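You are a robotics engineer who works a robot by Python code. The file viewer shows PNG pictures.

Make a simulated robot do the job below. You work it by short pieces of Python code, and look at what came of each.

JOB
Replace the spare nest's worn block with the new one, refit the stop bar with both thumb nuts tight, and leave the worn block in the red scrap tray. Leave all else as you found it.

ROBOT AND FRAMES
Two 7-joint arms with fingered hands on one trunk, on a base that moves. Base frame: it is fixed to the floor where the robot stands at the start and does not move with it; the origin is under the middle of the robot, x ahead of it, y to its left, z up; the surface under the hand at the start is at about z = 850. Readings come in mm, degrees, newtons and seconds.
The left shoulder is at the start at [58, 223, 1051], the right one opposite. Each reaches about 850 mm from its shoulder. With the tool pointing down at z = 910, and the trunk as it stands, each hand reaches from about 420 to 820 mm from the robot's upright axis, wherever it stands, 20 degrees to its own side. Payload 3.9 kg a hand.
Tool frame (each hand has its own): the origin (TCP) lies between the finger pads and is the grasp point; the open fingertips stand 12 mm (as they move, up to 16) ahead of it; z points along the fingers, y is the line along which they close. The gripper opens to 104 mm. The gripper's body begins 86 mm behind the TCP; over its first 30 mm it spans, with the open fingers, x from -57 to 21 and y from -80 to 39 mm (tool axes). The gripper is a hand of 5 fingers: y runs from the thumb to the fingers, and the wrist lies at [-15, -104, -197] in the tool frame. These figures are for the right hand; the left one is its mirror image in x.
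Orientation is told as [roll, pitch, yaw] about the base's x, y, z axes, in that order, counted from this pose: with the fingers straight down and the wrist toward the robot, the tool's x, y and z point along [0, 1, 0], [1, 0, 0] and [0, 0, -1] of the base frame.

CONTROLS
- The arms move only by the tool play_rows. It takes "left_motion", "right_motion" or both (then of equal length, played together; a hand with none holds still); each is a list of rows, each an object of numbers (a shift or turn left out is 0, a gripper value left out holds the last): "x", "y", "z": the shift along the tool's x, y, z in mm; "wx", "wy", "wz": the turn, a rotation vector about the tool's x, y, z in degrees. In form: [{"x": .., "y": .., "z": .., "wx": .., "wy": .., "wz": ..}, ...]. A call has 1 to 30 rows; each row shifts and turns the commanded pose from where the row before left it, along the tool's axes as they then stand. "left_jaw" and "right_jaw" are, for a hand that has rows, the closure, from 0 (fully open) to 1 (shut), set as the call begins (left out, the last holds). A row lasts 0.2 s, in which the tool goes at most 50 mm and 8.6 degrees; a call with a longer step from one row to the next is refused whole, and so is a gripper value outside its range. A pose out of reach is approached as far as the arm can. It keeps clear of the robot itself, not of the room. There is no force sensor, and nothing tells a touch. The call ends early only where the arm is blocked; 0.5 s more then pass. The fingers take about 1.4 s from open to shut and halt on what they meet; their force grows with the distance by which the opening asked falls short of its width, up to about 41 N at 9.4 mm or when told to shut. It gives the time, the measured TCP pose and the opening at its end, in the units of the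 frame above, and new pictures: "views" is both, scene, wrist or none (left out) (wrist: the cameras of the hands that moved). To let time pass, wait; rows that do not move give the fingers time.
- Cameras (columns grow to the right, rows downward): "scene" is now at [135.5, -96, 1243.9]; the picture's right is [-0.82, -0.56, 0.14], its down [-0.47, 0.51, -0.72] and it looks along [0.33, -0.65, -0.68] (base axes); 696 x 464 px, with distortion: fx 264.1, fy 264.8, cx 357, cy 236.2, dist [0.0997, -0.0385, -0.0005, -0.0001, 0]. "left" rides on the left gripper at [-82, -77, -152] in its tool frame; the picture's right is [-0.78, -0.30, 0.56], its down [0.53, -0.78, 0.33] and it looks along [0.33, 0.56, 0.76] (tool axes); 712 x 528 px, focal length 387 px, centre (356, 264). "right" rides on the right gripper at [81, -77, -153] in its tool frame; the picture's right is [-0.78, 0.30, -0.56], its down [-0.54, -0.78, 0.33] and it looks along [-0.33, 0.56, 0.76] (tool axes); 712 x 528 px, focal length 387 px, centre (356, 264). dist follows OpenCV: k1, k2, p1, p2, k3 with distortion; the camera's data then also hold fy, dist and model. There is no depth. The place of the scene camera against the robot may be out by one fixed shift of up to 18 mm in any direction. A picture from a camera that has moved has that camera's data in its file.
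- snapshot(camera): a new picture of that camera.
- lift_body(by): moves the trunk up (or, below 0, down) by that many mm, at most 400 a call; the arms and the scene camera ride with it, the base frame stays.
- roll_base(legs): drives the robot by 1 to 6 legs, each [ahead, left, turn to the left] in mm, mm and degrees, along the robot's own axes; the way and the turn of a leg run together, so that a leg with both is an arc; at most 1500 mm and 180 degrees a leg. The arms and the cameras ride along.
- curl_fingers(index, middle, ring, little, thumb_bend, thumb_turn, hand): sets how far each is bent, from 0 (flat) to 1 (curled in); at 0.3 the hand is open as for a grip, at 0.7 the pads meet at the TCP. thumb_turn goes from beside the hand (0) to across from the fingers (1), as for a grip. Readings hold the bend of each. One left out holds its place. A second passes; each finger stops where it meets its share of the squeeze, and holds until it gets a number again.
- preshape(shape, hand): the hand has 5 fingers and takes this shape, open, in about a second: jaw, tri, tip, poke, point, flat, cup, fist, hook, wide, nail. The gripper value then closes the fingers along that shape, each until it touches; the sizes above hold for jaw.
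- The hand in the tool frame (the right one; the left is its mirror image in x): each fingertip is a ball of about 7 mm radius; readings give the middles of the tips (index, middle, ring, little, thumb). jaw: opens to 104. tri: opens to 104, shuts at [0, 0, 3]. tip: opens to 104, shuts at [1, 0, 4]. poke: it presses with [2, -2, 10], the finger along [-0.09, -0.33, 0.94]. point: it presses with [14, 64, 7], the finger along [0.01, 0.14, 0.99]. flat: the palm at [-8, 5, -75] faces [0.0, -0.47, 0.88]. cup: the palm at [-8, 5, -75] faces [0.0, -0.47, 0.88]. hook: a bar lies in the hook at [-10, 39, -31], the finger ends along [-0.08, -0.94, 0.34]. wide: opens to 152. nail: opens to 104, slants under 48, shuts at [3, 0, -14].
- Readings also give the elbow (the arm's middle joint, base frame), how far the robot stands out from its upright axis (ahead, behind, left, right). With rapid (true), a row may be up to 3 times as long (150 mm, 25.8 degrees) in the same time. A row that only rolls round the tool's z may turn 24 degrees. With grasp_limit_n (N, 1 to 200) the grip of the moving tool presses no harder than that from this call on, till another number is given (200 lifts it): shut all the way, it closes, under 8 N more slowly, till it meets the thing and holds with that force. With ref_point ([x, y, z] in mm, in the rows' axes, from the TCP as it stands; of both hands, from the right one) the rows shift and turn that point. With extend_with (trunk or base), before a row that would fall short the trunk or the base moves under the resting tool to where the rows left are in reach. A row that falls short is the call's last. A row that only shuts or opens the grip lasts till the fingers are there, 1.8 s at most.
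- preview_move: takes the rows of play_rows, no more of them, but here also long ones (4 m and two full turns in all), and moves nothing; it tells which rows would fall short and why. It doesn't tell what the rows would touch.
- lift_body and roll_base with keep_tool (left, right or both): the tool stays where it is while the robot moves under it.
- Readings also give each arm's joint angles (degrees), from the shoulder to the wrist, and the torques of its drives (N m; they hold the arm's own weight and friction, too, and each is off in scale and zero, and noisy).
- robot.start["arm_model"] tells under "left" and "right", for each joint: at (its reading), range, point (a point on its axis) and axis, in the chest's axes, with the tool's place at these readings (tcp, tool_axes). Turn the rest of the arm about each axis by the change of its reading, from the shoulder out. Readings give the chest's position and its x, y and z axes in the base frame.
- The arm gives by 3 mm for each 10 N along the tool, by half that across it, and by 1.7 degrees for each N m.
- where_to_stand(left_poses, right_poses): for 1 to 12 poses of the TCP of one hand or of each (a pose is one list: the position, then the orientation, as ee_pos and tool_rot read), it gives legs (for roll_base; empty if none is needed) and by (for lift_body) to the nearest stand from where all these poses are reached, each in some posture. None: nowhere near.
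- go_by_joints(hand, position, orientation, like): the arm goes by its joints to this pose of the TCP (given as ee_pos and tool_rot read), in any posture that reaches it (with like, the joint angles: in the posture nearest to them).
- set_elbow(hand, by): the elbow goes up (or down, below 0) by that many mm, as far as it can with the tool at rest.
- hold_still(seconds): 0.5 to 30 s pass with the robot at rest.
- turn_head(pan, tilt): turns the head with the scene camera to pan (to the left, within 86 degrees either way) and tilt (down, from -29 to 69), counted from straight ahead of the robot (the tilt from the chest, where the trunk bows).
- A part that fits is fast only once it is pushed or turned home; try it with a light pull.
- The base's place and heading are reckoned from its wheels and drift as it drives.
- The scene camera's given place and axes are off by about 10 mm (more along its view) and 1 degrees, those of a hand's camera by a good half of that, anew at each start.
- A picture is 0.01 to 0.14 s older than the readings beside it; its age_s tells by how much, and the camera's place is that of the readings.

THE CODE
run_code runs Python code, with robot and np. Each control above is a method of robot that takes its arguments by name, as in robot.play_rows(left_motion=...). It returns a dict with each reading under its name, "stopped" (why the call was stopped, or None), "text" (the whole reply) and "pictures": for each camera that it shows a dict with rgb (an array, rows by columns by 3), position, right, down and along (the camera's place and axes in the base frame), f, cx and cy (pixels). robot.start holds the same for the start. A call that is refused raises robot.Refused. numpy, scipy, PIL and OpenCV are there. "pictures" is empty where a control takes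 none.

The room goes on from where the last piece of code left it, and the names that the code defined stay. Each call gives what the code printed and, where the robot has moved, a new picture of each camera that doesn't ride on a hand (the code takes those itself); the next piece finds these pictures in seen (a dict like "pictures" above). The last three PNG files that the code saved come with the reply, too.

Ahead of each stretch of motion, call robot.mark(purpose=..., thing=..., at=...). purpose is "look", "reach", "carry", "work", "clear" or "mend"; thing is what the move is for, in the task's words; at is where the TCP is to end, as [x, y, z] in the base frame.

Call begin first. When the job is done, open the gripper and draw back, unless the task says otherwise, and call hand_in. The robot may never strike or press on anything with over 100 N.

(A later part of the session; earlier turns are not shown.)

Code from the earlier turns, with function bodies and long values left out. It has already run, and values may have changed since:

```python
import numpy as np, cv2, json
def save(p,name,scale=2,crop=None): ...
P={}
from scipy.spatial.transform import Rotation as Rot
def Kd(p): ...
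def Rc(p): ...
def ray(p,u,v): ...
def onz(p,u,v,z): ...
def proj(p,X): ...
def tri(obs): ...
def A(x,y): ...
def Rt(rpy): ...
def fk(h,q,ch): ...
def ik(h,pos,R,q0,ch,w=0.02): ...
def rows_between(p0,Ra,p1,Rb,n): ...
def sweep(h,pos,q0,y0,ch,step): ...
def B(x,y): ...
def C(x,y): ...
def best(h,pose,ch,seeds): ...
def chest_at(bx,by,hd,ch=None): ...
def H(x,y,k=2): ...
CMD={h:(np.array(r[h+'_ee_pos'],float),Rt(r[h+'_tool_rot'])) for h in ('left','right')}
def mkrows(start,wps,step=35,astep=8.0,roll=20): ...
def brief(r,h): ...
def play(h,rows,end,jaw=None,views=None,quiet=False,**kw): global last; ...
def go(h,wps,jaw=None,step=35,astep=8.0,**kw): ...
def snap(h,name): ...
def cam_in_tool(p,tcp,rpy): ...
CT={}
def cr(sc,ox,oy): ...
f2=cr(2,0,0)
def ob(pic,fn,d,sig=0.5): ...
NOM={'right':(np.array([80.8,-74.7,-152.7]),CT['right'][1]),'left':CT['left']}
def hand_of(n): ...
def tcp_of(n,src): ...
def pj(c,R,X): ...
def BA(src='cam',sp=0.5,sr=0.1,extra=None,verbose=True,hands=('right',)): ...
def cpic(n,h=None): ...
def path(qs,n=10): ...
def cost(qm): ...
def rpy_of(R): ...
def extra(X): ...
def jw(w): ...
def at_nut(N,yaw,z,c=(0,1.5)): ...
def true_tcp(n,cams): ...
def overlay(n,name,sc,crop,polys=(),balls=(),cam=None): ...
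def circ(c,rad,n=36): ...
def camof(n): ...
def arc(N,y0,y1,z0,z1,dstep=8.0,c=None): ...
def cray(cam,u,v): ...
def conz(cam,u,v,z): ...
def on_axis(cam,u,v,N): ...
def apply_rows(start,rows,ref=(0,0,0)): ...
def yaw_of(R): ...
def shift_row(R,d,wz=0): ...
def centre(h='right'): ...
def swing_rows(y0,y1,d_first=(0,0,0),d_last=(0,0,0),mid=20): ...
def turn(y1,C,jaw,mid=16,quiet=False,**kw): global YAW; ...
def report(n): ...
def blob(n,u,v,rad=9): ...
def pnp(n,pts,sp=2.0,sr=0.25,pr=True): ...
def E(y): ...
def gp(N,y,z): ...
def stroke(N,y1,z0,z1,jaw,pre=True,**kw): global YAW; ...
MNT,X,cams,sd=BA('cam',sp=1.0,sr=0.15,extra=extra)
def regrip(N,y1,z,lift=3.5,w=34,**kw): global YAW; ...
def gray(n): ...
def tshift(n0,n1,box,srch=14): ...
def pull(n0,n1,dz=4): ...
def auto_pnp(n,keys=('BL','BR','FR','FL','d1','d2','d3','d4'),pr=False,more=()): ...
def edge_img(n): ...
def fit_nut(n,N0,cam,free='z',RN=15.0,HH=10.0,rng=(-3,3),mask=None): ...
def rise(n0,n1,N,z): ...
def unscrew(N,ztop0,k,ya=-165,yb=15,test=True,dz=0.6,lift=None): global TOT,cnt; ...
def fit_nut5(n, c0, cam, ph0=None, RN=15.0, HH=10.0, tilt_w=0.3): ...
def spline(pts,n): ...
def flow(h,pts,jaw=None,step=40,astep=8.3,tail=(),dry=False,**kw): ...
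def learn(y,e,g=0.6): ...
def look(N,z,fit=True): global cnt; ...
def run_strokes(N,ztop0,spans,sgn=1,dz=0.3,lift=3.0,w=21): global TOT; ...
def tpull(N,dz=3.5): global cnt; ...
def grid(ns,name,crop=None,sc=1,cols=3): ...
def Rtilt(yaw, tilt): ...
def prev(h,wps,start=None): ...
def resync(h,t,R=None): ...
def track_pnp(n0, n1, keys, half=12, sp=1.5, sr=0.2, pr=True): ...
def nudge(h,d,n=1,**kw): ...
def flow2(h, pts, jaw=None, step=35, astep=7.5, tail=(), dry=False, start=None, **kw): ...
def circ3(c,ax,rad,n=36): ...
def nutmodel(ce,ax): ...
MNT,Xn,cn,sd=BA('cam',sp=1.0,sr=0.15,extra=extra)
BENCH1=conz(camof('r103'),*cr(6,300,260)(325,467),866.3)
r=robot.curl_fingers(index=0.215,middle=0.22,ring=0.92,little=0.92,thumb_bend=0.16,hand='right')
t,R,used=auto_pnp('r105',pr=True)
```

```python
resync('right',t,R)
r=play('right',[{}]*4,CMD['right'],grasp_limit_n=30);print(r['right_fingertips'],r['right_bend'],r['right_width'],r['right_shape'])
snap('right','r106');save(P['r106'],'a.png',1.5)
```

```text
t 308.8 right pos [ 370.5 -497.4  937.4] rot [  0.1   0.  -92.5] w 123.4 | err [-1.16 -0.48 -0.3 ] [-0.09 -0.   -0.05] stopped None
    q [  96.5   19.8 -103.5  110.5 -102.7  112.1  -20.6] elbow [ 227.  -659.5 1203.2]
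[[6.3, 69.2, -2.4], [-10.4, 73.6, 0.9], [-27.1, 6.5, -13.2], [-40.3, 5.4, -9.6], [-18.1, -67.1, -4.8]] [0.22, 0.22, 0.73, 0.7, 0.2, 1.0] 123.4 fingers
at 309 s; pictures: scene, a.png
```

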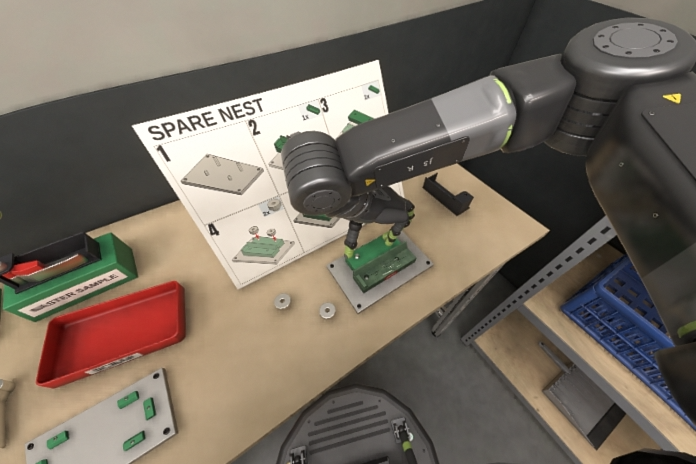

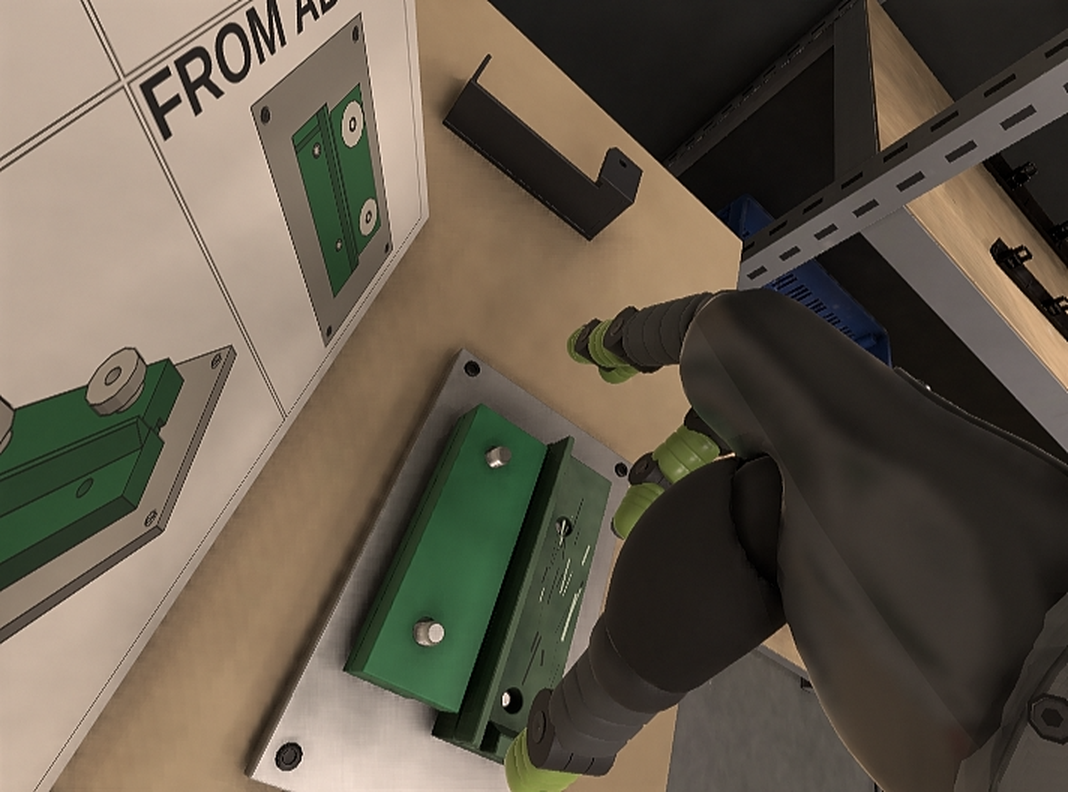

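```python
r=robot.curl_fingers(ring=0.0,little=0.0,middle=0.235,thumb_bend=0.14,thumb_turn=0.9,hand='right');last=r;print(r['right_fingertips'],r['right_bend'],r['right_width'],r['right_shape'])
r=robot.hold_still(seconds=0.5);last=r;print(r['right_fingertips'],r['right_bend'],r['right_width'],r['right_shape'])
snap('right','r107');save(P['r107'],'a.png',1.5)
```

```text
[[6.3, 69.2, -2.4], [-11.1, 71.3, 0.9], [-29.5, 53.0, -1.8], [-39.3, 25.3, -9.0], [16.7, -73.8, -5.2]] [0.22, 0.23, 0.36, 0.56, 0.18, 0.87] 127.9 fingers
[[6.3, 69.2, -2.4], [-11.1, 71.3, 0.9], [-31.2, 80.6, -12.6], [-40.3, 27.9, -8.9], [16.3, -72.9, -4.1]] [0.22, 0.23, 0.16, 0.53, 0.17, 0.87] 127.9 fingers
at 311 s; pictures: scene, a.png
```

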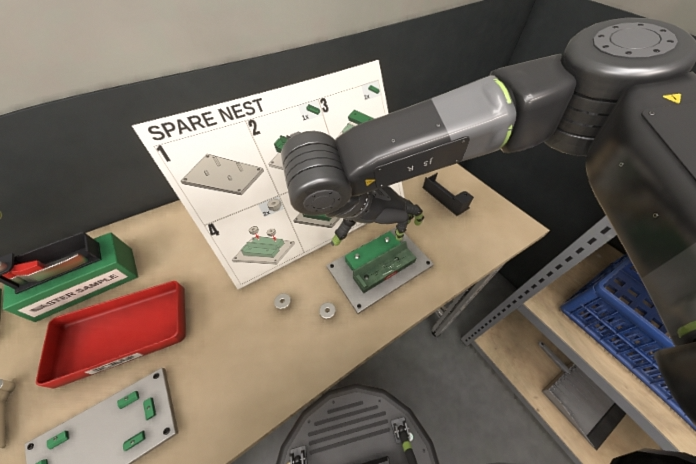

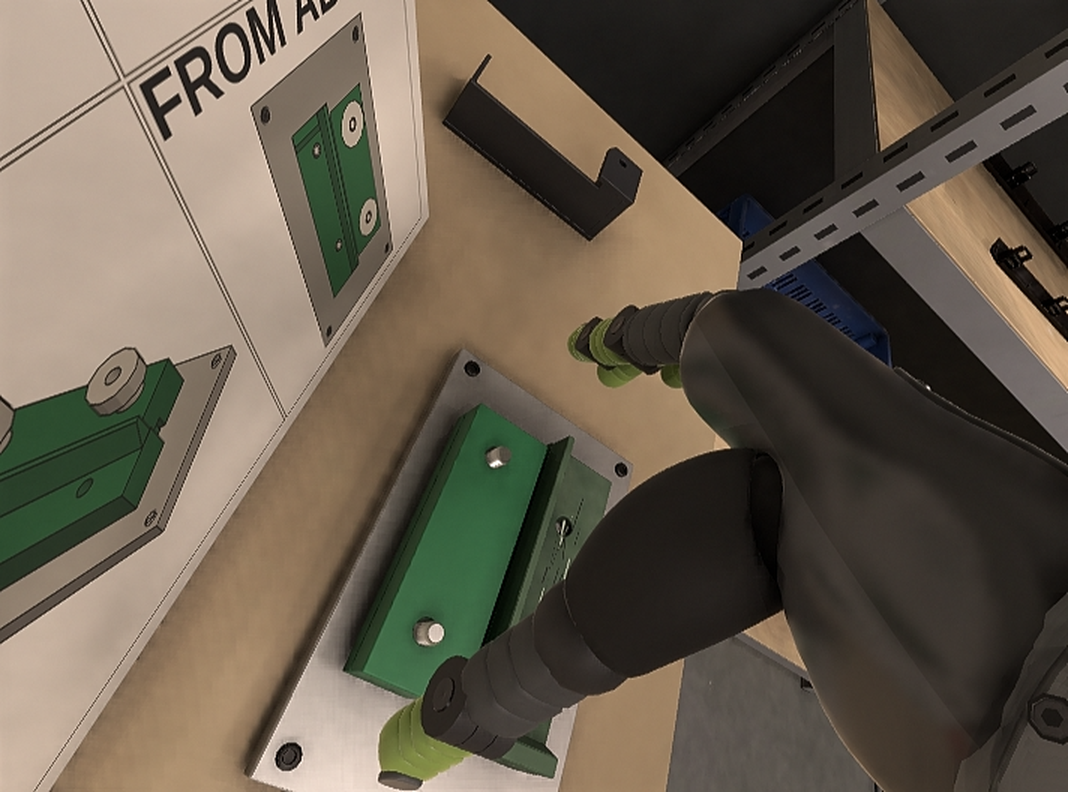

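```python
r=robot.curl_fingers(little=0.0,thumb_turn=1.0,hand='right');last=r;print(r['right_fingertips'],r['right_bend'],r['right_width'],r['right_shape'])
snap('right','r108');save(P['r108'],'a.png',1.5)
```

```text
[[7.3, 70.1, -2.1], [-11.1, 71.3, 0.9], [-33.2, 96.8, -24.5], [-44.1, 46.6, -13.9], [1.0, -71.6, -2.5]] [0.22, 0.23, 0.0, 0.4, 0.17, 0.96] 126.7 fingers
at 312 s; pictures: scene, a.png
```

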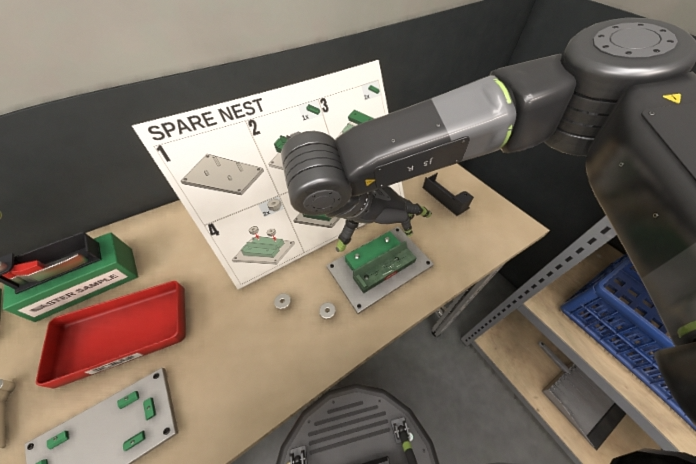

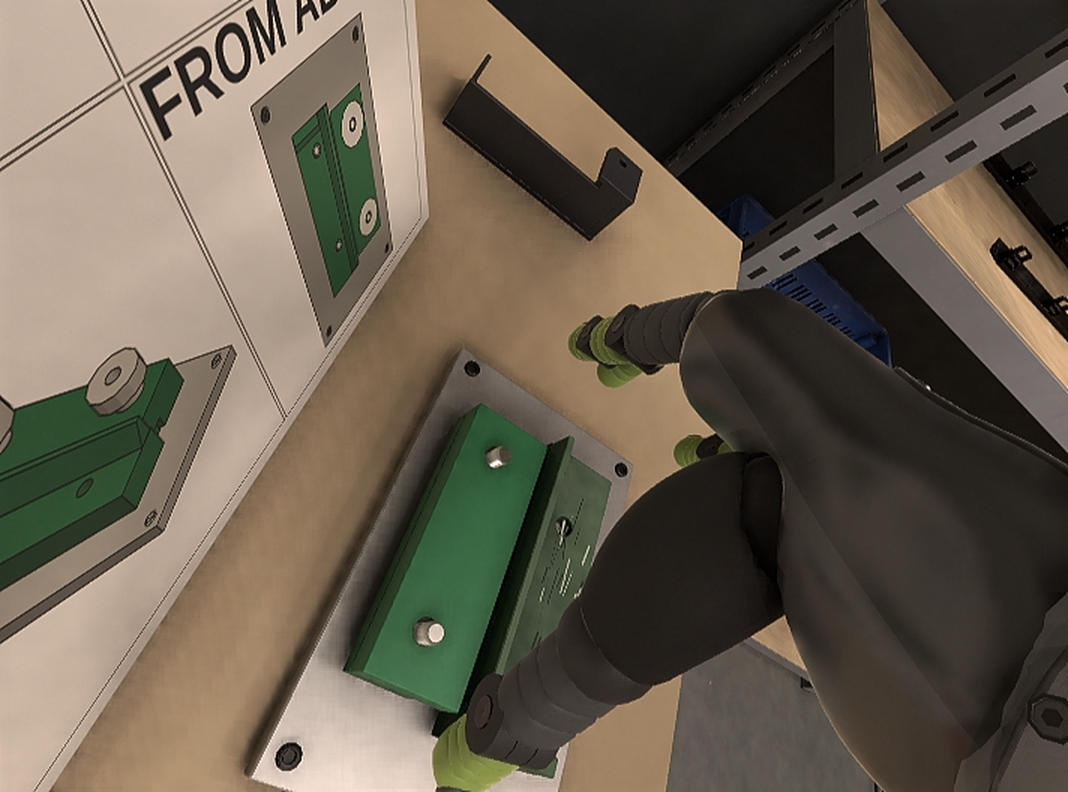

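```python
HD=np.degrees(np.arctan2(*( (X['BL']-X['BR'])[[0,1]] )));print('nest heading',-HD, -np.degrees(np.arctan2(*((X['nut1']-X['nut2'])[[0,1]]))))
BC=(X['barBL']+X['barBR']+X['barFL']+X['barFR'])/4;print(BC)
YB=-91.7;GB=np.array([BC[0]+3.0,BC[1]-0.1+0.5,870.5])
r=go('right',[([GB[0],GB[1],900],YB,4)]);print(r['right_fingertips'],r['right_bend'])
snap('right','r109');t,R,used=auto_pnp('r109',pr=True);save(P['r109'],'a.png',1.5)
```

```text
nest heading -1.688956835738075 -1.7179450680032151
[ 367.14 -498.91  879.6 ]
t 313.3 right pos [ 369.7 -499.4  900.3] rot [  0.    0.  -91.9] w 126.9 | err [-0.44 -0.89  0.3 ] [ 0.   0.  -0.2] stopped None
    q [  99.    17.4 -113.1  109.7 -102.4  103.2  -18.3] elbow [ 235.3 -646.8 1210.2]
[[7.3, 70.1, -2.1], [-11.1, 71.3, 0.9], [-32.2, 97.1, -24.0], [-48.1, 59.9, -21.0], [1.0, -71.6, -3.8]] [0.22, 0.23, 0.0, 0.25, 0.16, 0.96]
r109 pnp [ 370.42 -498.5   900.11] [  0.07   0.   -91.98] delta [ 0.14  0.1   0.05 -0.01  0.02  0.03] res [ 0.07 -0.07  0.02 -0.04 -0.07  0.09 -0.02 -0.01]
['BR', 'FR', 'd1', 'd2']
at 313 s; pictures: scene, a.png
```

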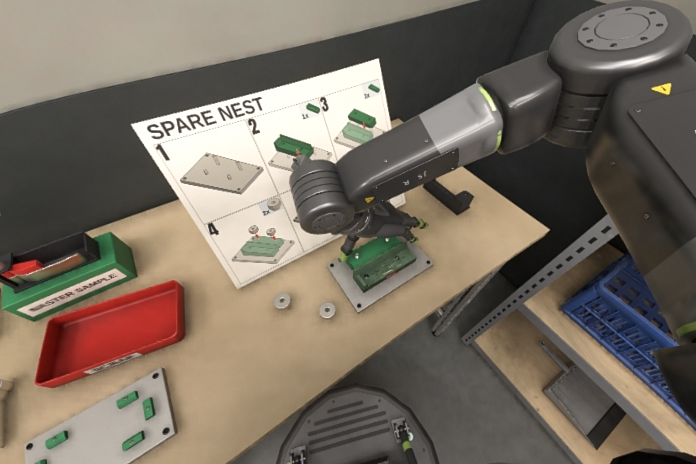

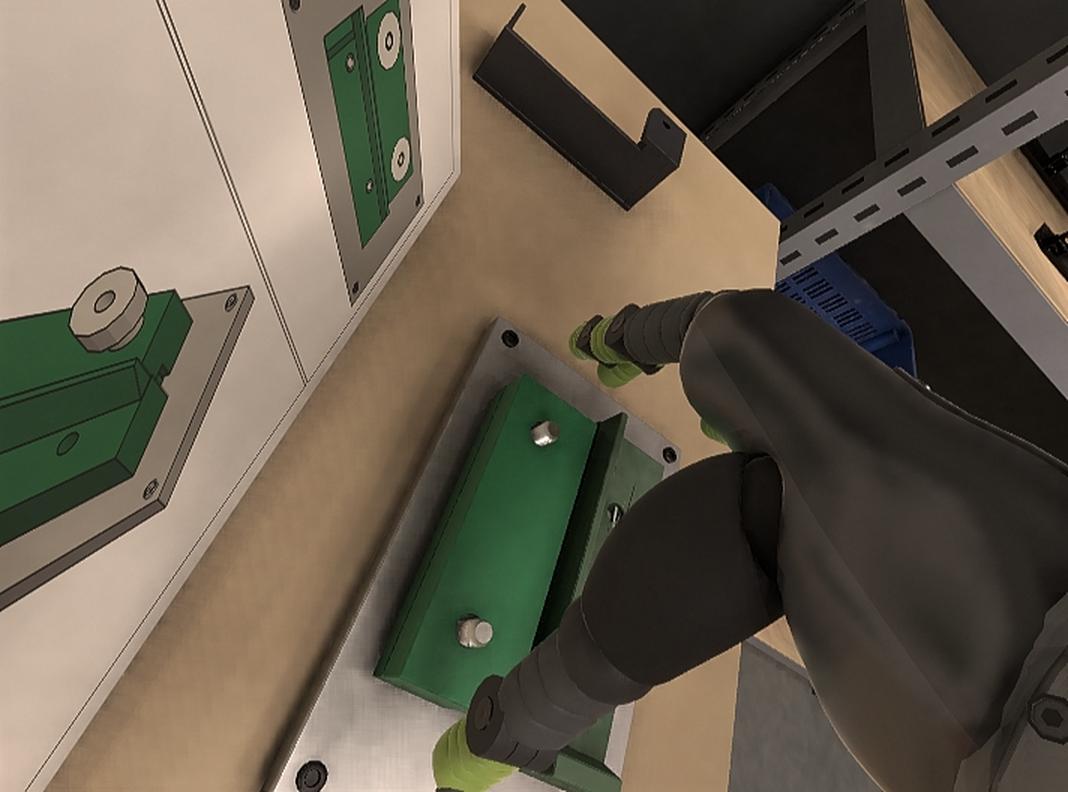

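```python
r=go('right',[([GB[0],GB[1],885],YB,1),([GB[0],GB[1],874],YB,1),([GB[0],GB[1],869.5],YB,1)]);print(r['right_fingertips'])
snap('right','r110');t,R,used=auto_pnp('r110',pr=True)
r=robot.curl_fingers(index=0.42,middle=0.42,thumb_bend=0.45,hand='right');last=r;brief(r,'right');print(r['right_fingertips'],r['right_bend'])
snap('right','r111');t,R,used=auto_pnp('r111',pr=True);save(P['r111'],'a.png',2)
print(P['r111']['tips']@R.T+t)
```

```text
t 314.4 right pos [ 369.8 -499.1  869.1] rot [  0.   -0.1 -91.9] w 128.7 | err [-0.34 -0.59 -0.4 ] [-0.1  0.  -0.2] stopped None
    q [  98.5   15.2 -118.3  108.  -103.3   98.2  -16.5] elbow [ 244.9 -642.9 1206. ]
[[8.2, 71.4, -3.6], [-11.1, 71.3, 0.9], [-32.2, 97.1, -24.0], [-51.0, 70.3, -29.3], [1.0, -71.6, -3.8]]
r110 pnp [ 370.28 -497.96  870.17] [ -0.03  -0.   -92.1 ] delta [ 0.93 -0.65 -0.58  0.02  0.02  0.03] res [-0.09 -0.29  0.    0.2 ]
['BR', 'd2']
t 315.4 right pos [ 369.  -501.3  871. ] rot [  0.1  -0.5 -91.9] w 119.1 | err [-1.14 -2.79  1.5 ] [-0.5  -0.08 -0.2 ] stopped None
    q [  98.6   14.9 -118.4  108.  -103.4   98.6  -16.4] elbow [ 241.9 -640.6 1208.7]
[[6.8, 65.1, 0.2], [-11.5, 60.7, 4.3], [-32.2, 97.1, -24.0], [-54.2, 77.6, -38.1], [1.7, -69.7, -3.3]] [0.26, 0.29, 0.0, 0.0, 0.0, 1.0]
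r111 pnp [ 370.09 -499.32  870.5 ] [  0.14  -0.45 -91.88] delta [ 1.07  0.16 -0.18  0.01  0.02  0.05] res [ 0.12 -0.07 -0.2   0.03]
['BR', 'd2']
[[ 374.76 -564.61  870.82]
 [ 356.62 -559.64  866.64]
 [ 334.68 -595.12  895.18]
 [ 313.3  -574.8   909.07]
 [ 374.06 -429.69  873.25]]
at 315 s; pictures: scene, a.png
```

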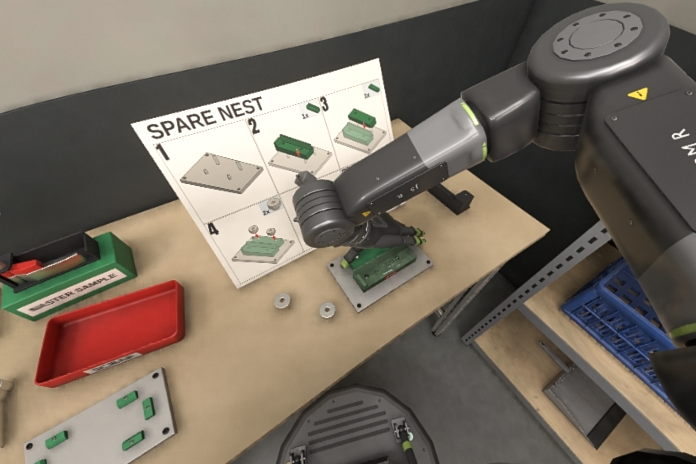

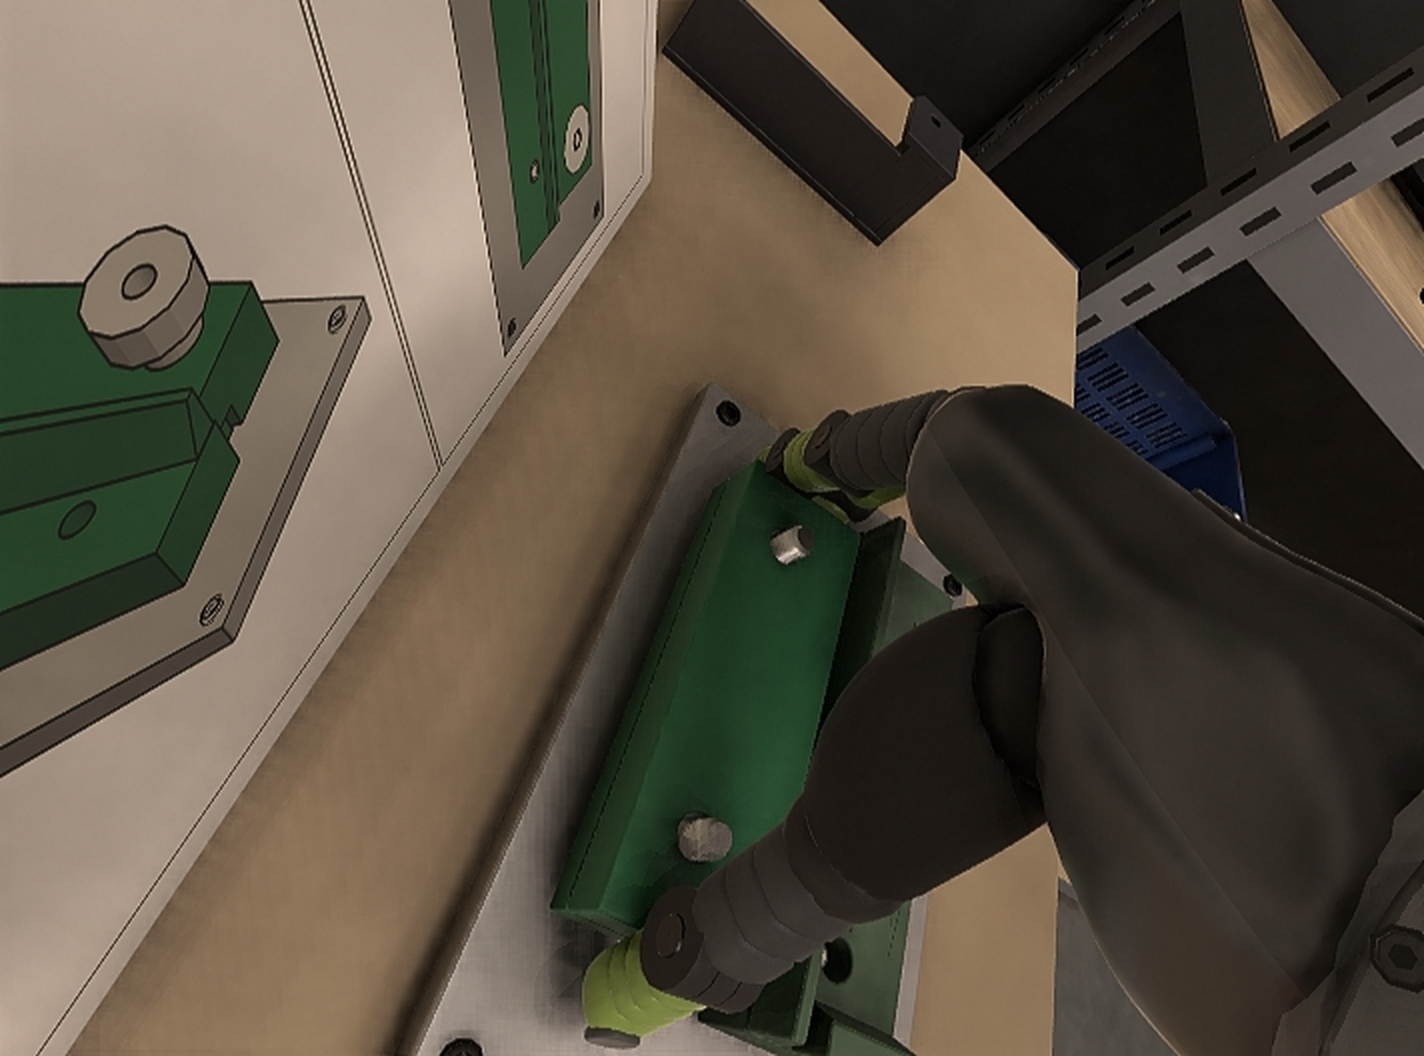

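```python
robot.mark(purpose="carry", thing="stop bar", at=[335,-690,930])
r=nudge('right',[0,0,8],3);print(r['right_fingertips'],r['right_bend'])
snap('right','r112');t,R,used=auto_pnp('r112',pr=True)
print('bar corners in picture',tshift('r111','r112',(268,440,296,468)),tshift('r111','r112',(352,226,384,256)))
grid(['r111','r112'],'a.png',(240,180,490,528),3,2)
```

```text
t 316.3 right pos [ 367.5 -499.9  877.8] rot [  0.    0.  -91.9] w 118.8 | err [-2.64 -1.39  0.3 ] [ 0.   0.  -0.2] stopped None
    q [  99.4   15.6 -117.7  108.6 -102.6   98.7  -16.9] elbow [ 244.7 -640.3 1210.4]
[[6.8, 65.1, 0.2], [-12.1, 60.6, 3.7], [-32.2, 97.1, -24.0], [-54.2, 77.6, -38.1], [1.7, -69.7, -3.3]] [0.26, 0.29, 0.0, 0.0, 0.0, 1.0]
r112 pnp [ 370.41 -499.28  877.6 ] [  0.06   0.05 -91.95] delta [-0.21 -0.36 -0.29  0.    0.04  0.04] res [ 0.09 -0.12  0.02 -0.15 -0.09  0.05  0.02  0.17]
['BR', 'FR', 'd1', 'd2']
bar corners in picture (array([-0.79,  1.33]), 0.61) (array([-1.35,  1.85]), 0.78)
at 316 s; pictures: scene, a.png
```

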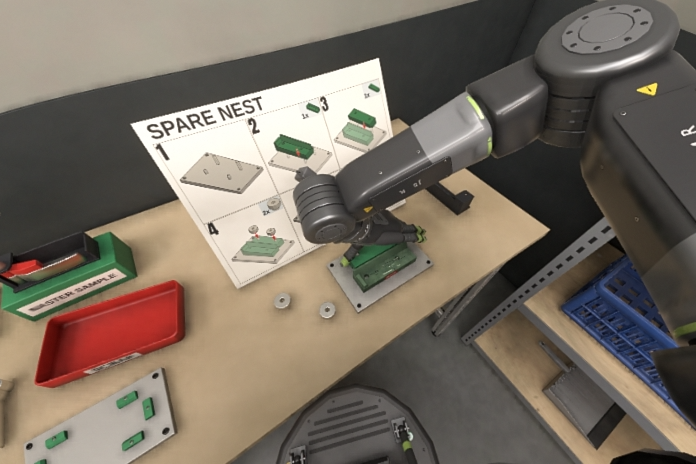

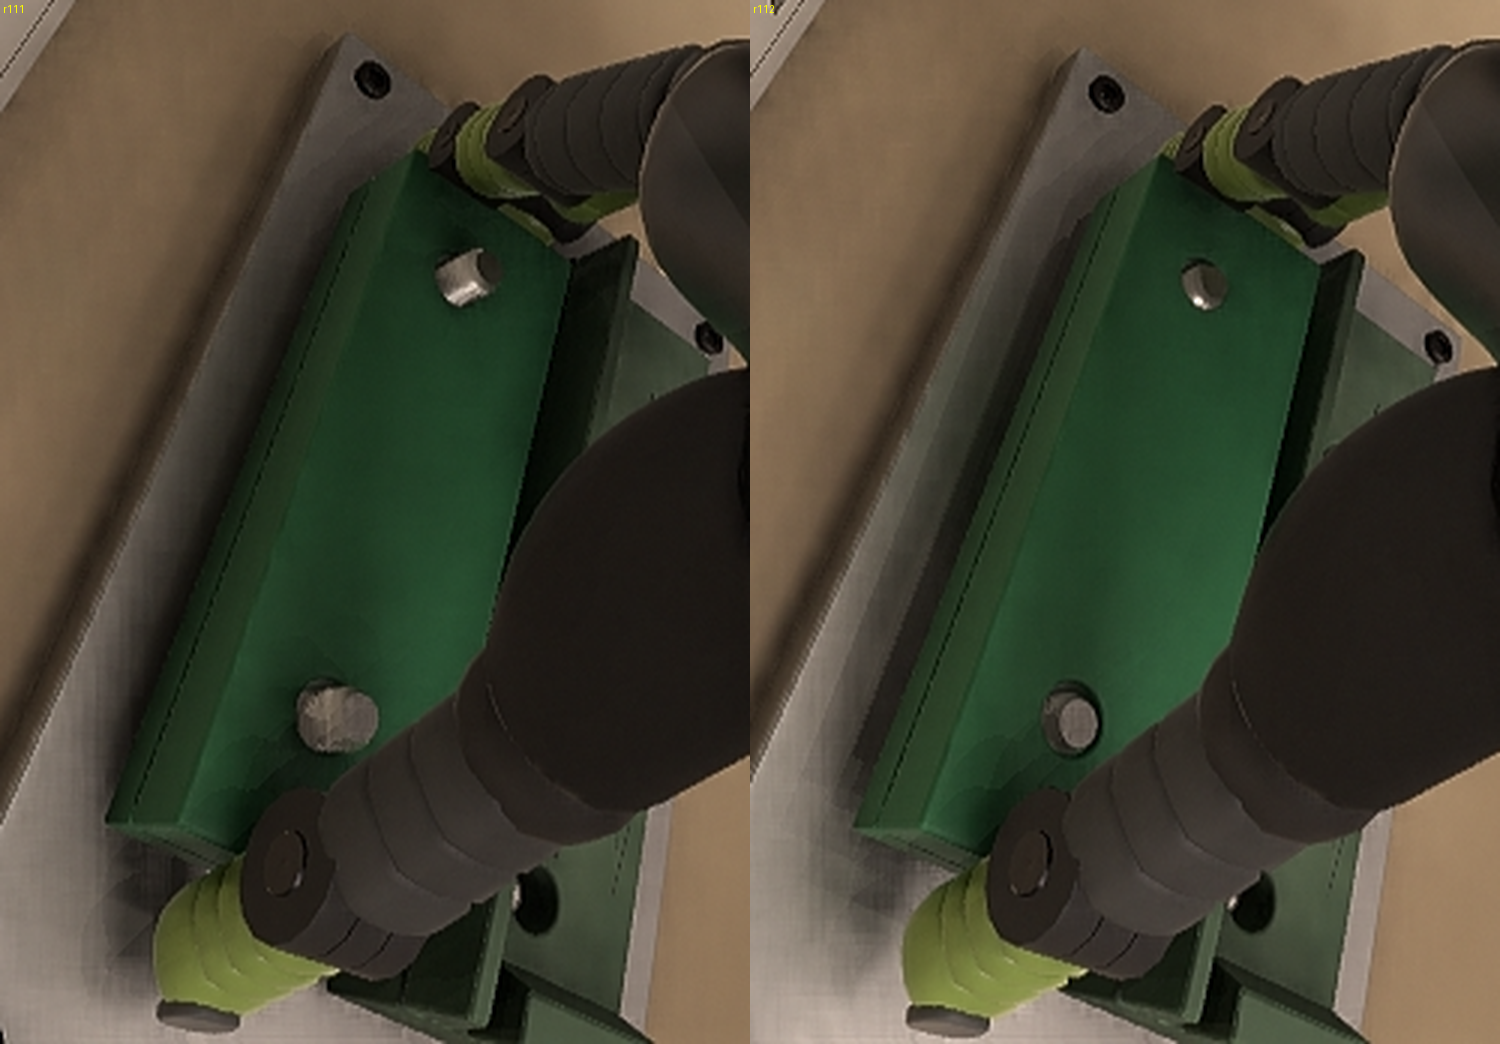

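```python
r=nudge('right',[0,0,38],7);print(r['right_fingertips'])
snap('right','r113');t,R,used=auto_pnp('r113',pr=True);save(P['r113'],'a.png',2)
print('bar corners in picture',tshift('r112','r113',(268,440,296,468)),tshift('r112','r113',(352,226,384,256)))
for nm,uv,z in (('blackA',(878,243),848),('blackB',(664,50),848),('blackC',(955,178),848),('edge',(1077,270),848)):
    print(nm,conz(cams['r111'],*f2(*uv),z))
ch=(last['chest position'],last['chest axes']);qA=np.array(last['right_joint angles'])
def segd(p,a,b):
    u=np.clip((p-a)@(b-a)/((b-a)@(b-a)),0,1);return np.linalg.norm(p-a-u*(b-a))
Lpts=[(np.array([243,-585,z]),30) for z in (1030,1090)]+[(np.array([225,-490,z]),55) for z in (1075,1135)]+[(np.array([235,-540,1090.]),25)]
for pos in [(300,-700,885),(300,-740,900),(280,-760,900),(330,-740,935),(300,-770,935)]:
  for yaw in (-92,-120,-140,-160):
    R=Rt([0,0,yaw]);pos=np.array(pos,float);q,e=ik('right',pos,R,qA,ch);pts=fk('right',q,ch)[2]
    caps=[(pts[3],pts[5],50),(pts[5],pos+R@[-15,-20,-90],45),(pos+R@[0,-70,0],pos+R@[0,-50,-80],18),(pts[1],pts[3],60)]
    print(pos,yaw,round(e),round(min(segd(p,a,b)-r1_-r2_ for p,r1_ in Lpts for a,b,r2_ in caps)),pts[3],q)
```

```text
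t 318.1 right pos [ 368.4 -500.2  915.7] rot [ -0.1   0.  -91.9] w 118.7 | err [-1.74 -1.69  0.2 ] [ 0.   0.1 -0.2] stopped None
    q [ 103.2   16.7 -114.7  110.5  -98.8  101.4  -18.3] elbow [ 236.9 -645.9 1234.9]
[[6.8, 65.1, 0.2], [-12.1, 60.6, 3.7], [-32.2, 97.1, -24.0], [-54.2, 77.6, -38.1], [1.7, -69.7, -3.3]]
r113 pnp [ 369.84 -498.24  914.82] [ -0.04   0.04 -91.96] delta [-0.43 -0.8  -1.26  0.01  0.09  0.05] res [ 0.08 -0.2   0.13 -0.06  0.19  0.05 -0.12  0.14 -0.28  0.15]
['BL', 'BR', 'FR', 'd1', 'd2']
bar corners in picture (array([0.12, 0.06]), 0.55) (array([-0.21, -0.13]), 0.77)
blackA [ 346.17 -738.92  848.  ]
blackB [ 465.1  -738.01  848.  ]
blackC [ 309.39 -842.96  848.  ]
edge [ 203.65 -872.49  848.  ]
[ 300. -700.  885.] -92 0 -43 [  80.64 -757.76 1230.83] [ 108.52   50.58 -130.35  118.09 -118.92   88.72  -38.62]
[ 300. -700.  885.] -120 0 -9 [ 111.02 -747.33 1218.72] [ 103.71   45.53 -123.93  107.2  -103.12   97.58  -20.84]
[ 300. -700.  885.] -140 0 15 [ 123.49 -742.31 1209.7 ] [ 101.01   43.44 -120.61   98.54  -92.55  101.38   -8.99]
[ 300. -700.  885.] -160 0 37 [ 129.4  -739.93 1201.73] [  98.91   42.49 -118.27   90.14  -82.55  103.3     2.71]
[ 300. -740.  900.] -92 0 -13 [  51.44 -766.02 1232.88] [ 111.04   55.72 -130.32  114.92 -119.66   87.22  -47.04]
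[ 300. -740.  900.] -120 0 18 [  88.94 -755.72 1224.7 ] [ 106.11   49.48 -124.49  104.01 -104.62   97.18  -28.39]
[ 300. -740.  900.] -140 0 41 [ 105.99 -749.95 1215.88] [ 103.01   46.66 -121.02   94.94  -94.34  102.    -16.28]
[ 300. -740.  900.] -160 0 63 [ 116.16 -746.22 1206.93] [ 100.4    44.99 -118.3    85.82  -84.57  105.08   -4.38]
[ 280. -760.  900.] -92 0 -5 [  21.33 -772.83 1226.75] [ 111.91   61.21 -131.03  116.27 -122.38   86.84  -50.45]
[ 280. -760.  900.] -120 0 23 [  63.48 -764.27 1223.54] [ 107.27   54.11 -125.78  105.8  -107.01   96.69  -30.76]
[ 280. -760.  900.] -140 0 48 [  82.77 -759.08 1216.27] [ 104.08   50.95 -122.25   96.85  -96.46  101.56  -18.4 ]
[ 280. -760.  900.] -160 0 72 [  94.68 -755.49 1208.15] [ 101.37   49.02 -119.43   87.69  -86.44  104.74   -6.46]
[ 330. -740.  935.] -92 0 17 [  66.97 -759.17 1246.55] [ 113.23   52.45 -126.59  110.38 -114.61   89.43  -51.28]
[ 330. -740.  935.] -120 0 44 [ 105.38 -746.66 1238.3 ] [ 108.4    45.98 -121.74   98.75 -101.19  100.1   -32.35]
[ 330. -740.  935.] -140 0 62 [ 123.97 -739.48 1228.76] [ 105.18   42.87 -118.68   89.12  -91.84  105.57  -19.87]
[ 330. -740.  935.] -160 0 77 [ 135.97 -734.5  1218.63] [ 102.37   40.88 -116.13   79.43  -82.79  109.33   -7.46]
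[ 300. -770.  935.] -92 0 21 [  24.89 -770.5  1237.73] [ 114.71   60.18 -127.74  112.71 -118.25   88.9   -55.85]
[ 300. -770.  935.] -120 0 49 [  68.83 -760.63 1236.39] [ 110.2    52.71 -123.58  101.76 -104.43   99.38  -35.6 ]
[ 300. -770.  935.] -140 0 70 [  90.33 -754.49 1229.26] [ 106.88   49.19 -120.47   92.36  -94.7   104.87  -22.78]
[ 300. -770.  935.] -160 0 90 [ 104.67 -749.94 1220.51] [ 103.93   46.87 -117.81   82.67  -85.32  108.74  -10.3 ]
at 318 s; pictures: scene, a.png
```

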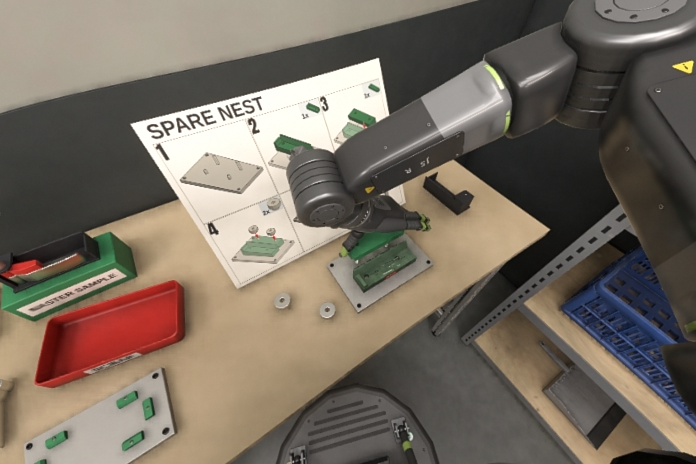

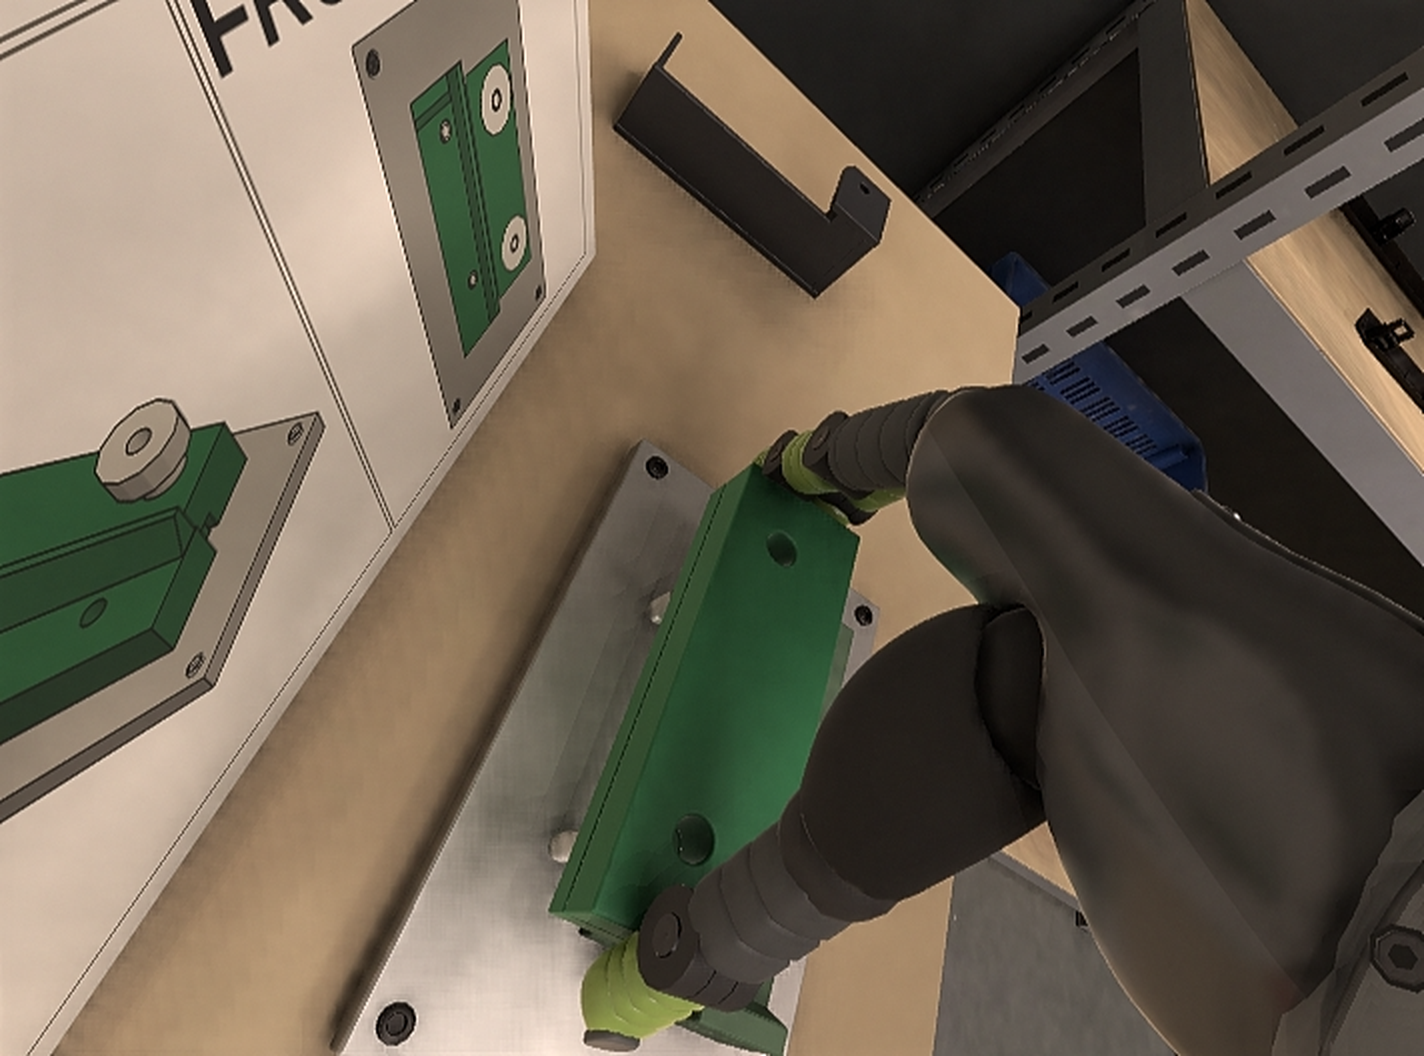

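```python
BARREF=dict(t=true_tcp('r112',cams),cmd=CMD['right'])
r=flow('right',[[365,-560,922,-100],[325,-680,922,-135],[303,-728,915,-150]])
snap('right','r114');print('bar corners in picture',tshift('r113','r114',(268,440,296,468)),tshift('r113','r114',(352,226,384,256)),tshift('r113','r114',(330,402,364,436)));save(P['r114'],'a.png',1.5)
def onx(cam,u,v,x):
    c,w=cray(cam,u,v);return c+w*(x-c[0])/w[0]
print('middle DIP hub',onx(MNT['right'],410,325,-1),'middle lowest',onx(MNT['right'],399,328,-5),onx(MNT['right'],410,305,-9),'ring hub',onx(MNT['right'],456,303,-19),onx(MNT['right'],445,307,-23))
a91=cr(4,50,240)
def ony(cam,u,v,y):
    c,w=cray(cam,u,v);return c+w*(y-c[1])/w[1]
auto=cams['r91']
print('tongue',ony(auto,*a91(655,690),-441.5),ony(auto,*a91(705,695),-441.5),'block LB bottom',conz(auto,*a91(563,860),857),'fence L top',conz(auto,*a91(868,968),889.4),'top L',on_axis(auto,*a91(728,915),conz(auto,*a91(563,860),857)))
```

```text
t 320.9 right pos [ 301.1 -728.9  916.3] rot [  -0.4   -0.1 -149.9] w 118.2 | err [-1.9 -0.9  1.3] [0.3  0.29 0.1 ] stopped None
    q [ 104.3   44.7 -120.4   92.4  -86.8  105.    -8.5] elbow [ 114.9 -747.  1222.2]
bar corners in picture (array([ 0.07, -0.11]), 0.84) (array([-0.16, -0.04]), 0.68) (array([-0.66, -0.09]), 0.67)
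middle DIP hub [ -1.     1.39 -32.85] middle lowest [ -5.     5.68 -19.53] [ -9.    21.56 -17.41] ring hub [-19.    22.32 -37.75] [-23.    26.26 -26.19]
tongue [ 359.35 -441.5   859.93] [ 360.21 -441.5   865.56] block LB bottom [ 346.05 -434.58  857.  ] fence L top [ 346.58 -433.93  889.4 ] top L [ 346.25 -434.73  874.89]
at 321 s; pictures: scene, a.png
```

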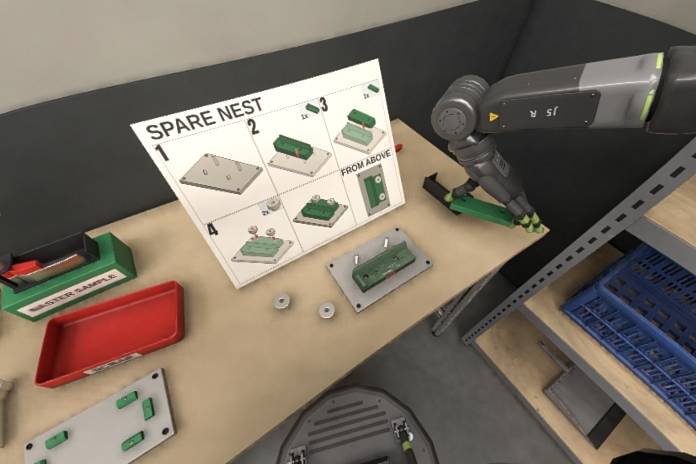

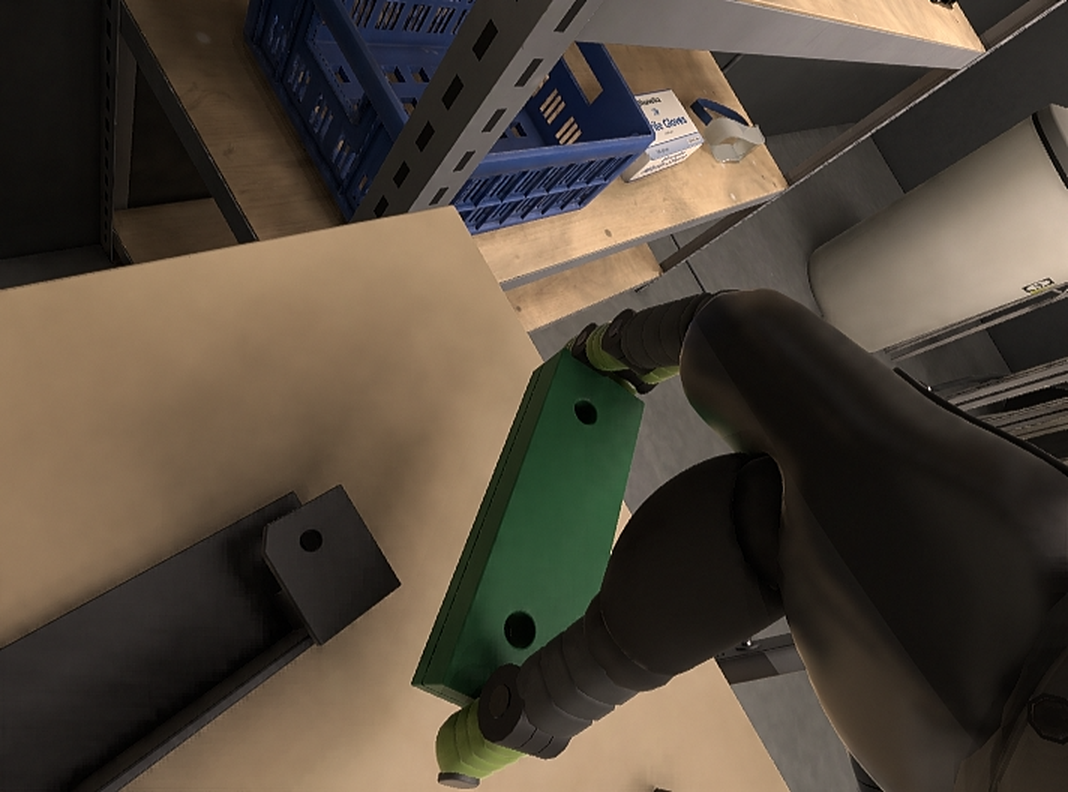

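```python
def Rl(yaw,pitch=5): return Rt([0,0,yaw])@Rot.from_euler('x',-pitch,degrees=True).as_matrix()
print(Rl(0)[:,1])
snap('left','l1');t,R=tcp_of('l1','cam');print(t,rpy_of(R),last['left_ee_pos'],cam_in_tool(P['l1'],P['l1']['tcp'],P['l1']['rpy'])[0])
NOM['left']=(np.array([-82.,-77,-152]),CT['left'][1]);MNT['left']=NOM['left'];print(tcp_of('l1','cam')[0])
CMD['left']=(np.array(last['left_ee_pos'],float),Rt(last['left_tool_rot']))
w=[([420,-200,1010],Rl(0,2),3),([340,-400,955],Rl(-1,4),3),([325,-494,925],Rl(-1.7),2),([325,-494,875],Rl(-1.7),1)]
print(prev('left',w))
w+=[([325,-494,930],Rl(-1.7),1),([390,-250,950],Rl(-5),3),([490,-62,930],Rl(-13),3),([490,-62,872],Rl(-13),1),([490,-62,950],Rl(-13),1)]
print(prev('left',w))
w+=[([560,100,980],Rl(-60),3),([655,157,920],Rl(-90),3),([655,157,866],Rl(-90),1)]
print(prev('left',w))
```

```text
[1.   0.   0.09]
[ 500.15  -65.39 1091.45] [ 0.11 -0.14 -0.23] [498.5, -65.0, 1090.3] [ -81.21  -78.52 -151.44]
[ 497.4   -64.22 1089.95]
left hand would fall short: row 2, 3, 4 (row 2: joint 4 at its end (1 is at the shoulder); short by 40.0 mm and 0.0 degrees; another posture of the arm reaches the last pose; with extend_with the robot looks for a place from which the rows are in reach)
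left hand would fall short: row 2, 3, 4, 13, 14, 15, 16, 17, 18 (row 2: joint 4 at its end (1 is at the shoulder); short by 40.0 mm and 0.0 degrees; another posture of the arm reaches the last pose; with extend_with the robot looks for a place from which the rows are in reach)
left hand would fall short: row 2, 3, 4, 13, 14, 15, 16, 17, 18, 19, 20, 21, 22, 23, 24 (row 2: joint 4 at its end (1 is at the shoulder); short by 40.0 mm and 0.0 degrees; another posture of the arm reaches the last pose; with extend_with the robot looks for a place from which the rows are in reach)
at 321 s; pictures: scene
```

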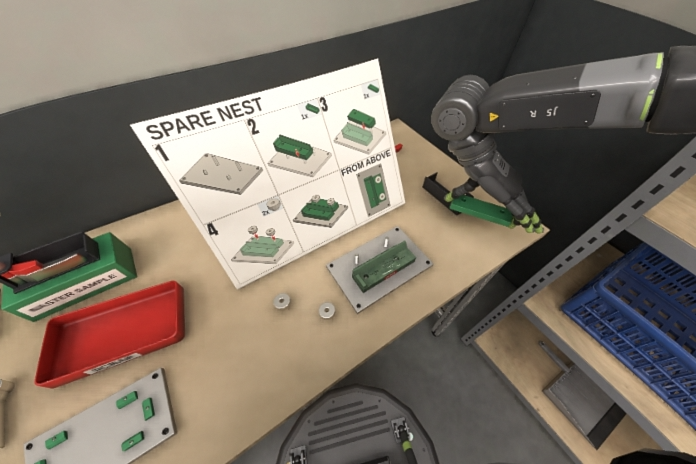

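```python
CMD['left']=(tcp_of('l1','cam')[0]*.5+.5*np.array(last['left_ee_pos']),Rt([0,-0.1,-0.15]))
w=[([475,-180,1010],Rl(3,0),3),([410,-300,965],Rl(3,2),3),([350,-420,945],Rl(0,4),3),([325,-494,925],Rl(-1.7),2),([325,-494,875],Rl(-1.7),1)]
print(prev('left',w))
w+=[([325,-494,925],Rl(-1.7),1),([395,-300,935],Rl(0),2),([465,-170,940],Rl(-8),2),([495,-62,930],Rl(-25),2),([495,-62,872],Rl(-25),1),([495,-62,950],Rl(-25),1)]
print(prev('left',w))
w+=[([560,100,980],Rl(-60),3),([650,157,920],Rl(-90),3),([650,157,866],Rl(-90),1)]
print(prev('left',w))
ch=(last['chest position'],last['chest axes']);q=np.array(last['left_joint angles'])
for a in w:
    q,e=ik('left',np.array(a[0],float),a[1],q,ch);pts=fk('left',q,ch)[2];print(a[0],round(e,1),q,pts[3],pts[5])
```

```text
every row is in reach
left hand would fall short: row 17, 18, 19 (row 17: joint 4 at its end (1 is at the shoulder); short by 25.0 mm and 1.0 degrees; another posture of the arm reaches the last pose; with extend_with the robot looks for a place from which the rows are in reach)
left hand would fall short: row 17, 18, 19 (row 17: joint 4 at its end (1 is at the shoulder); short by 25.0 mm and 1.0 degrees; another posture of the arm reaches the last pose; with extend_with the robot looks for a place from which the rows are in reach)
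[475, -180, 1010] 0.0 [  77.43   53.87  -67.11  138.28   54.49 -112.     96.15] [ 428.04  117.84 1134.06] [ 369.95 -170.41 1207.26]
[410, -300, 965] 0.0 [  91.87   25.16  -94.62  131.62   56.5  -112.    126.66] [ 471.87  -43.15 1176.98] [ 298.18 -290.77 1158.52]
[350, -420, 945] 0.0 [  91.9    -0.74  -98.57  113.72   57.68 -112.    133.19] [ 437.46 -186.   1176.17] [ 232.13 -404.94 1134.52]
[325, -494, 925] 0.0 [  89.88  -13.61 -100.7    97.73   55.2  -108.64  129.81] [ 397.25 -247.55 1164.56] [ 204.33 -475.35 1112.43]
[325, -494, 875] 0.0 [  85.27  -14.42 -106.43   95.08   51.11 -104.86  131.71] [ 392.29 -249.88 1137.68] [ 204.34 -475.35 1062.43]
[325, -494, 925] 0.0 [  89.82  -13.6  -100.66   97.73   55.14 -108.69  129.77] [ 397.27 -247.5  1164.27] [ 204.33 -475.35 1112.43]
[395, -300, 935] 0.0 [  94.09   21.47 -105.07  134.1    51.78 -108.67  133.55] [ 470.96  -63.62 1185.54] [ 273.84 -284.95 1122.43]
[465, -170, 940] 15.2 [ 125.25   48.06 -141.56  141.     41.86  -71.73  117.98] [ 417.48  102.79 1290.89] [ 362.7  -146.42 1127.45]
[495, -62, 930] 0.0 [ 120.34   97.28 -131.81  139.04   44.61  -54.47   53.33] [ 251.7   269.15 1154.07] [ 391.48    2.84 1117.37]
[495, -62, 872] 0.0 [ 114.08   92.24 -140.5   135.08   27.97  -46.02   66.41] [ 273.26  261.43 1164.17] [ 391.5     2.88 1059.38]
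[495, -62, 950] 0.0 [ 120.97   97.89 -127.38  139.85   49.63  -57.39   50.69] [ 249.33  269.94 1153.71] [ 391.48    2.85 1137.36]
[560, 100, 980] 0.0 [ 144.83  108.58 -128.85   97.26  106.06  -73.79  -45.86] [ 222.42  268.72 1099.48] [ 512.31  212.42 1167.4 ]
[650, 157, 920] 0.1 [  91.63   68.46 -113.65   33.59  150.42  -89.87 -109.77] [ 383.7   183.94 1169.8 ] [ 664.89  278.12 1107.47]
[650, 157, 866] 0.0 [  80.24   63.71 -111.61   25.39  156.58  -88.91 -116.27] [ 397.11  164.83 1138.58] [ 664.94  278.14 1053.46]
at 321 s; pictures: scene
```

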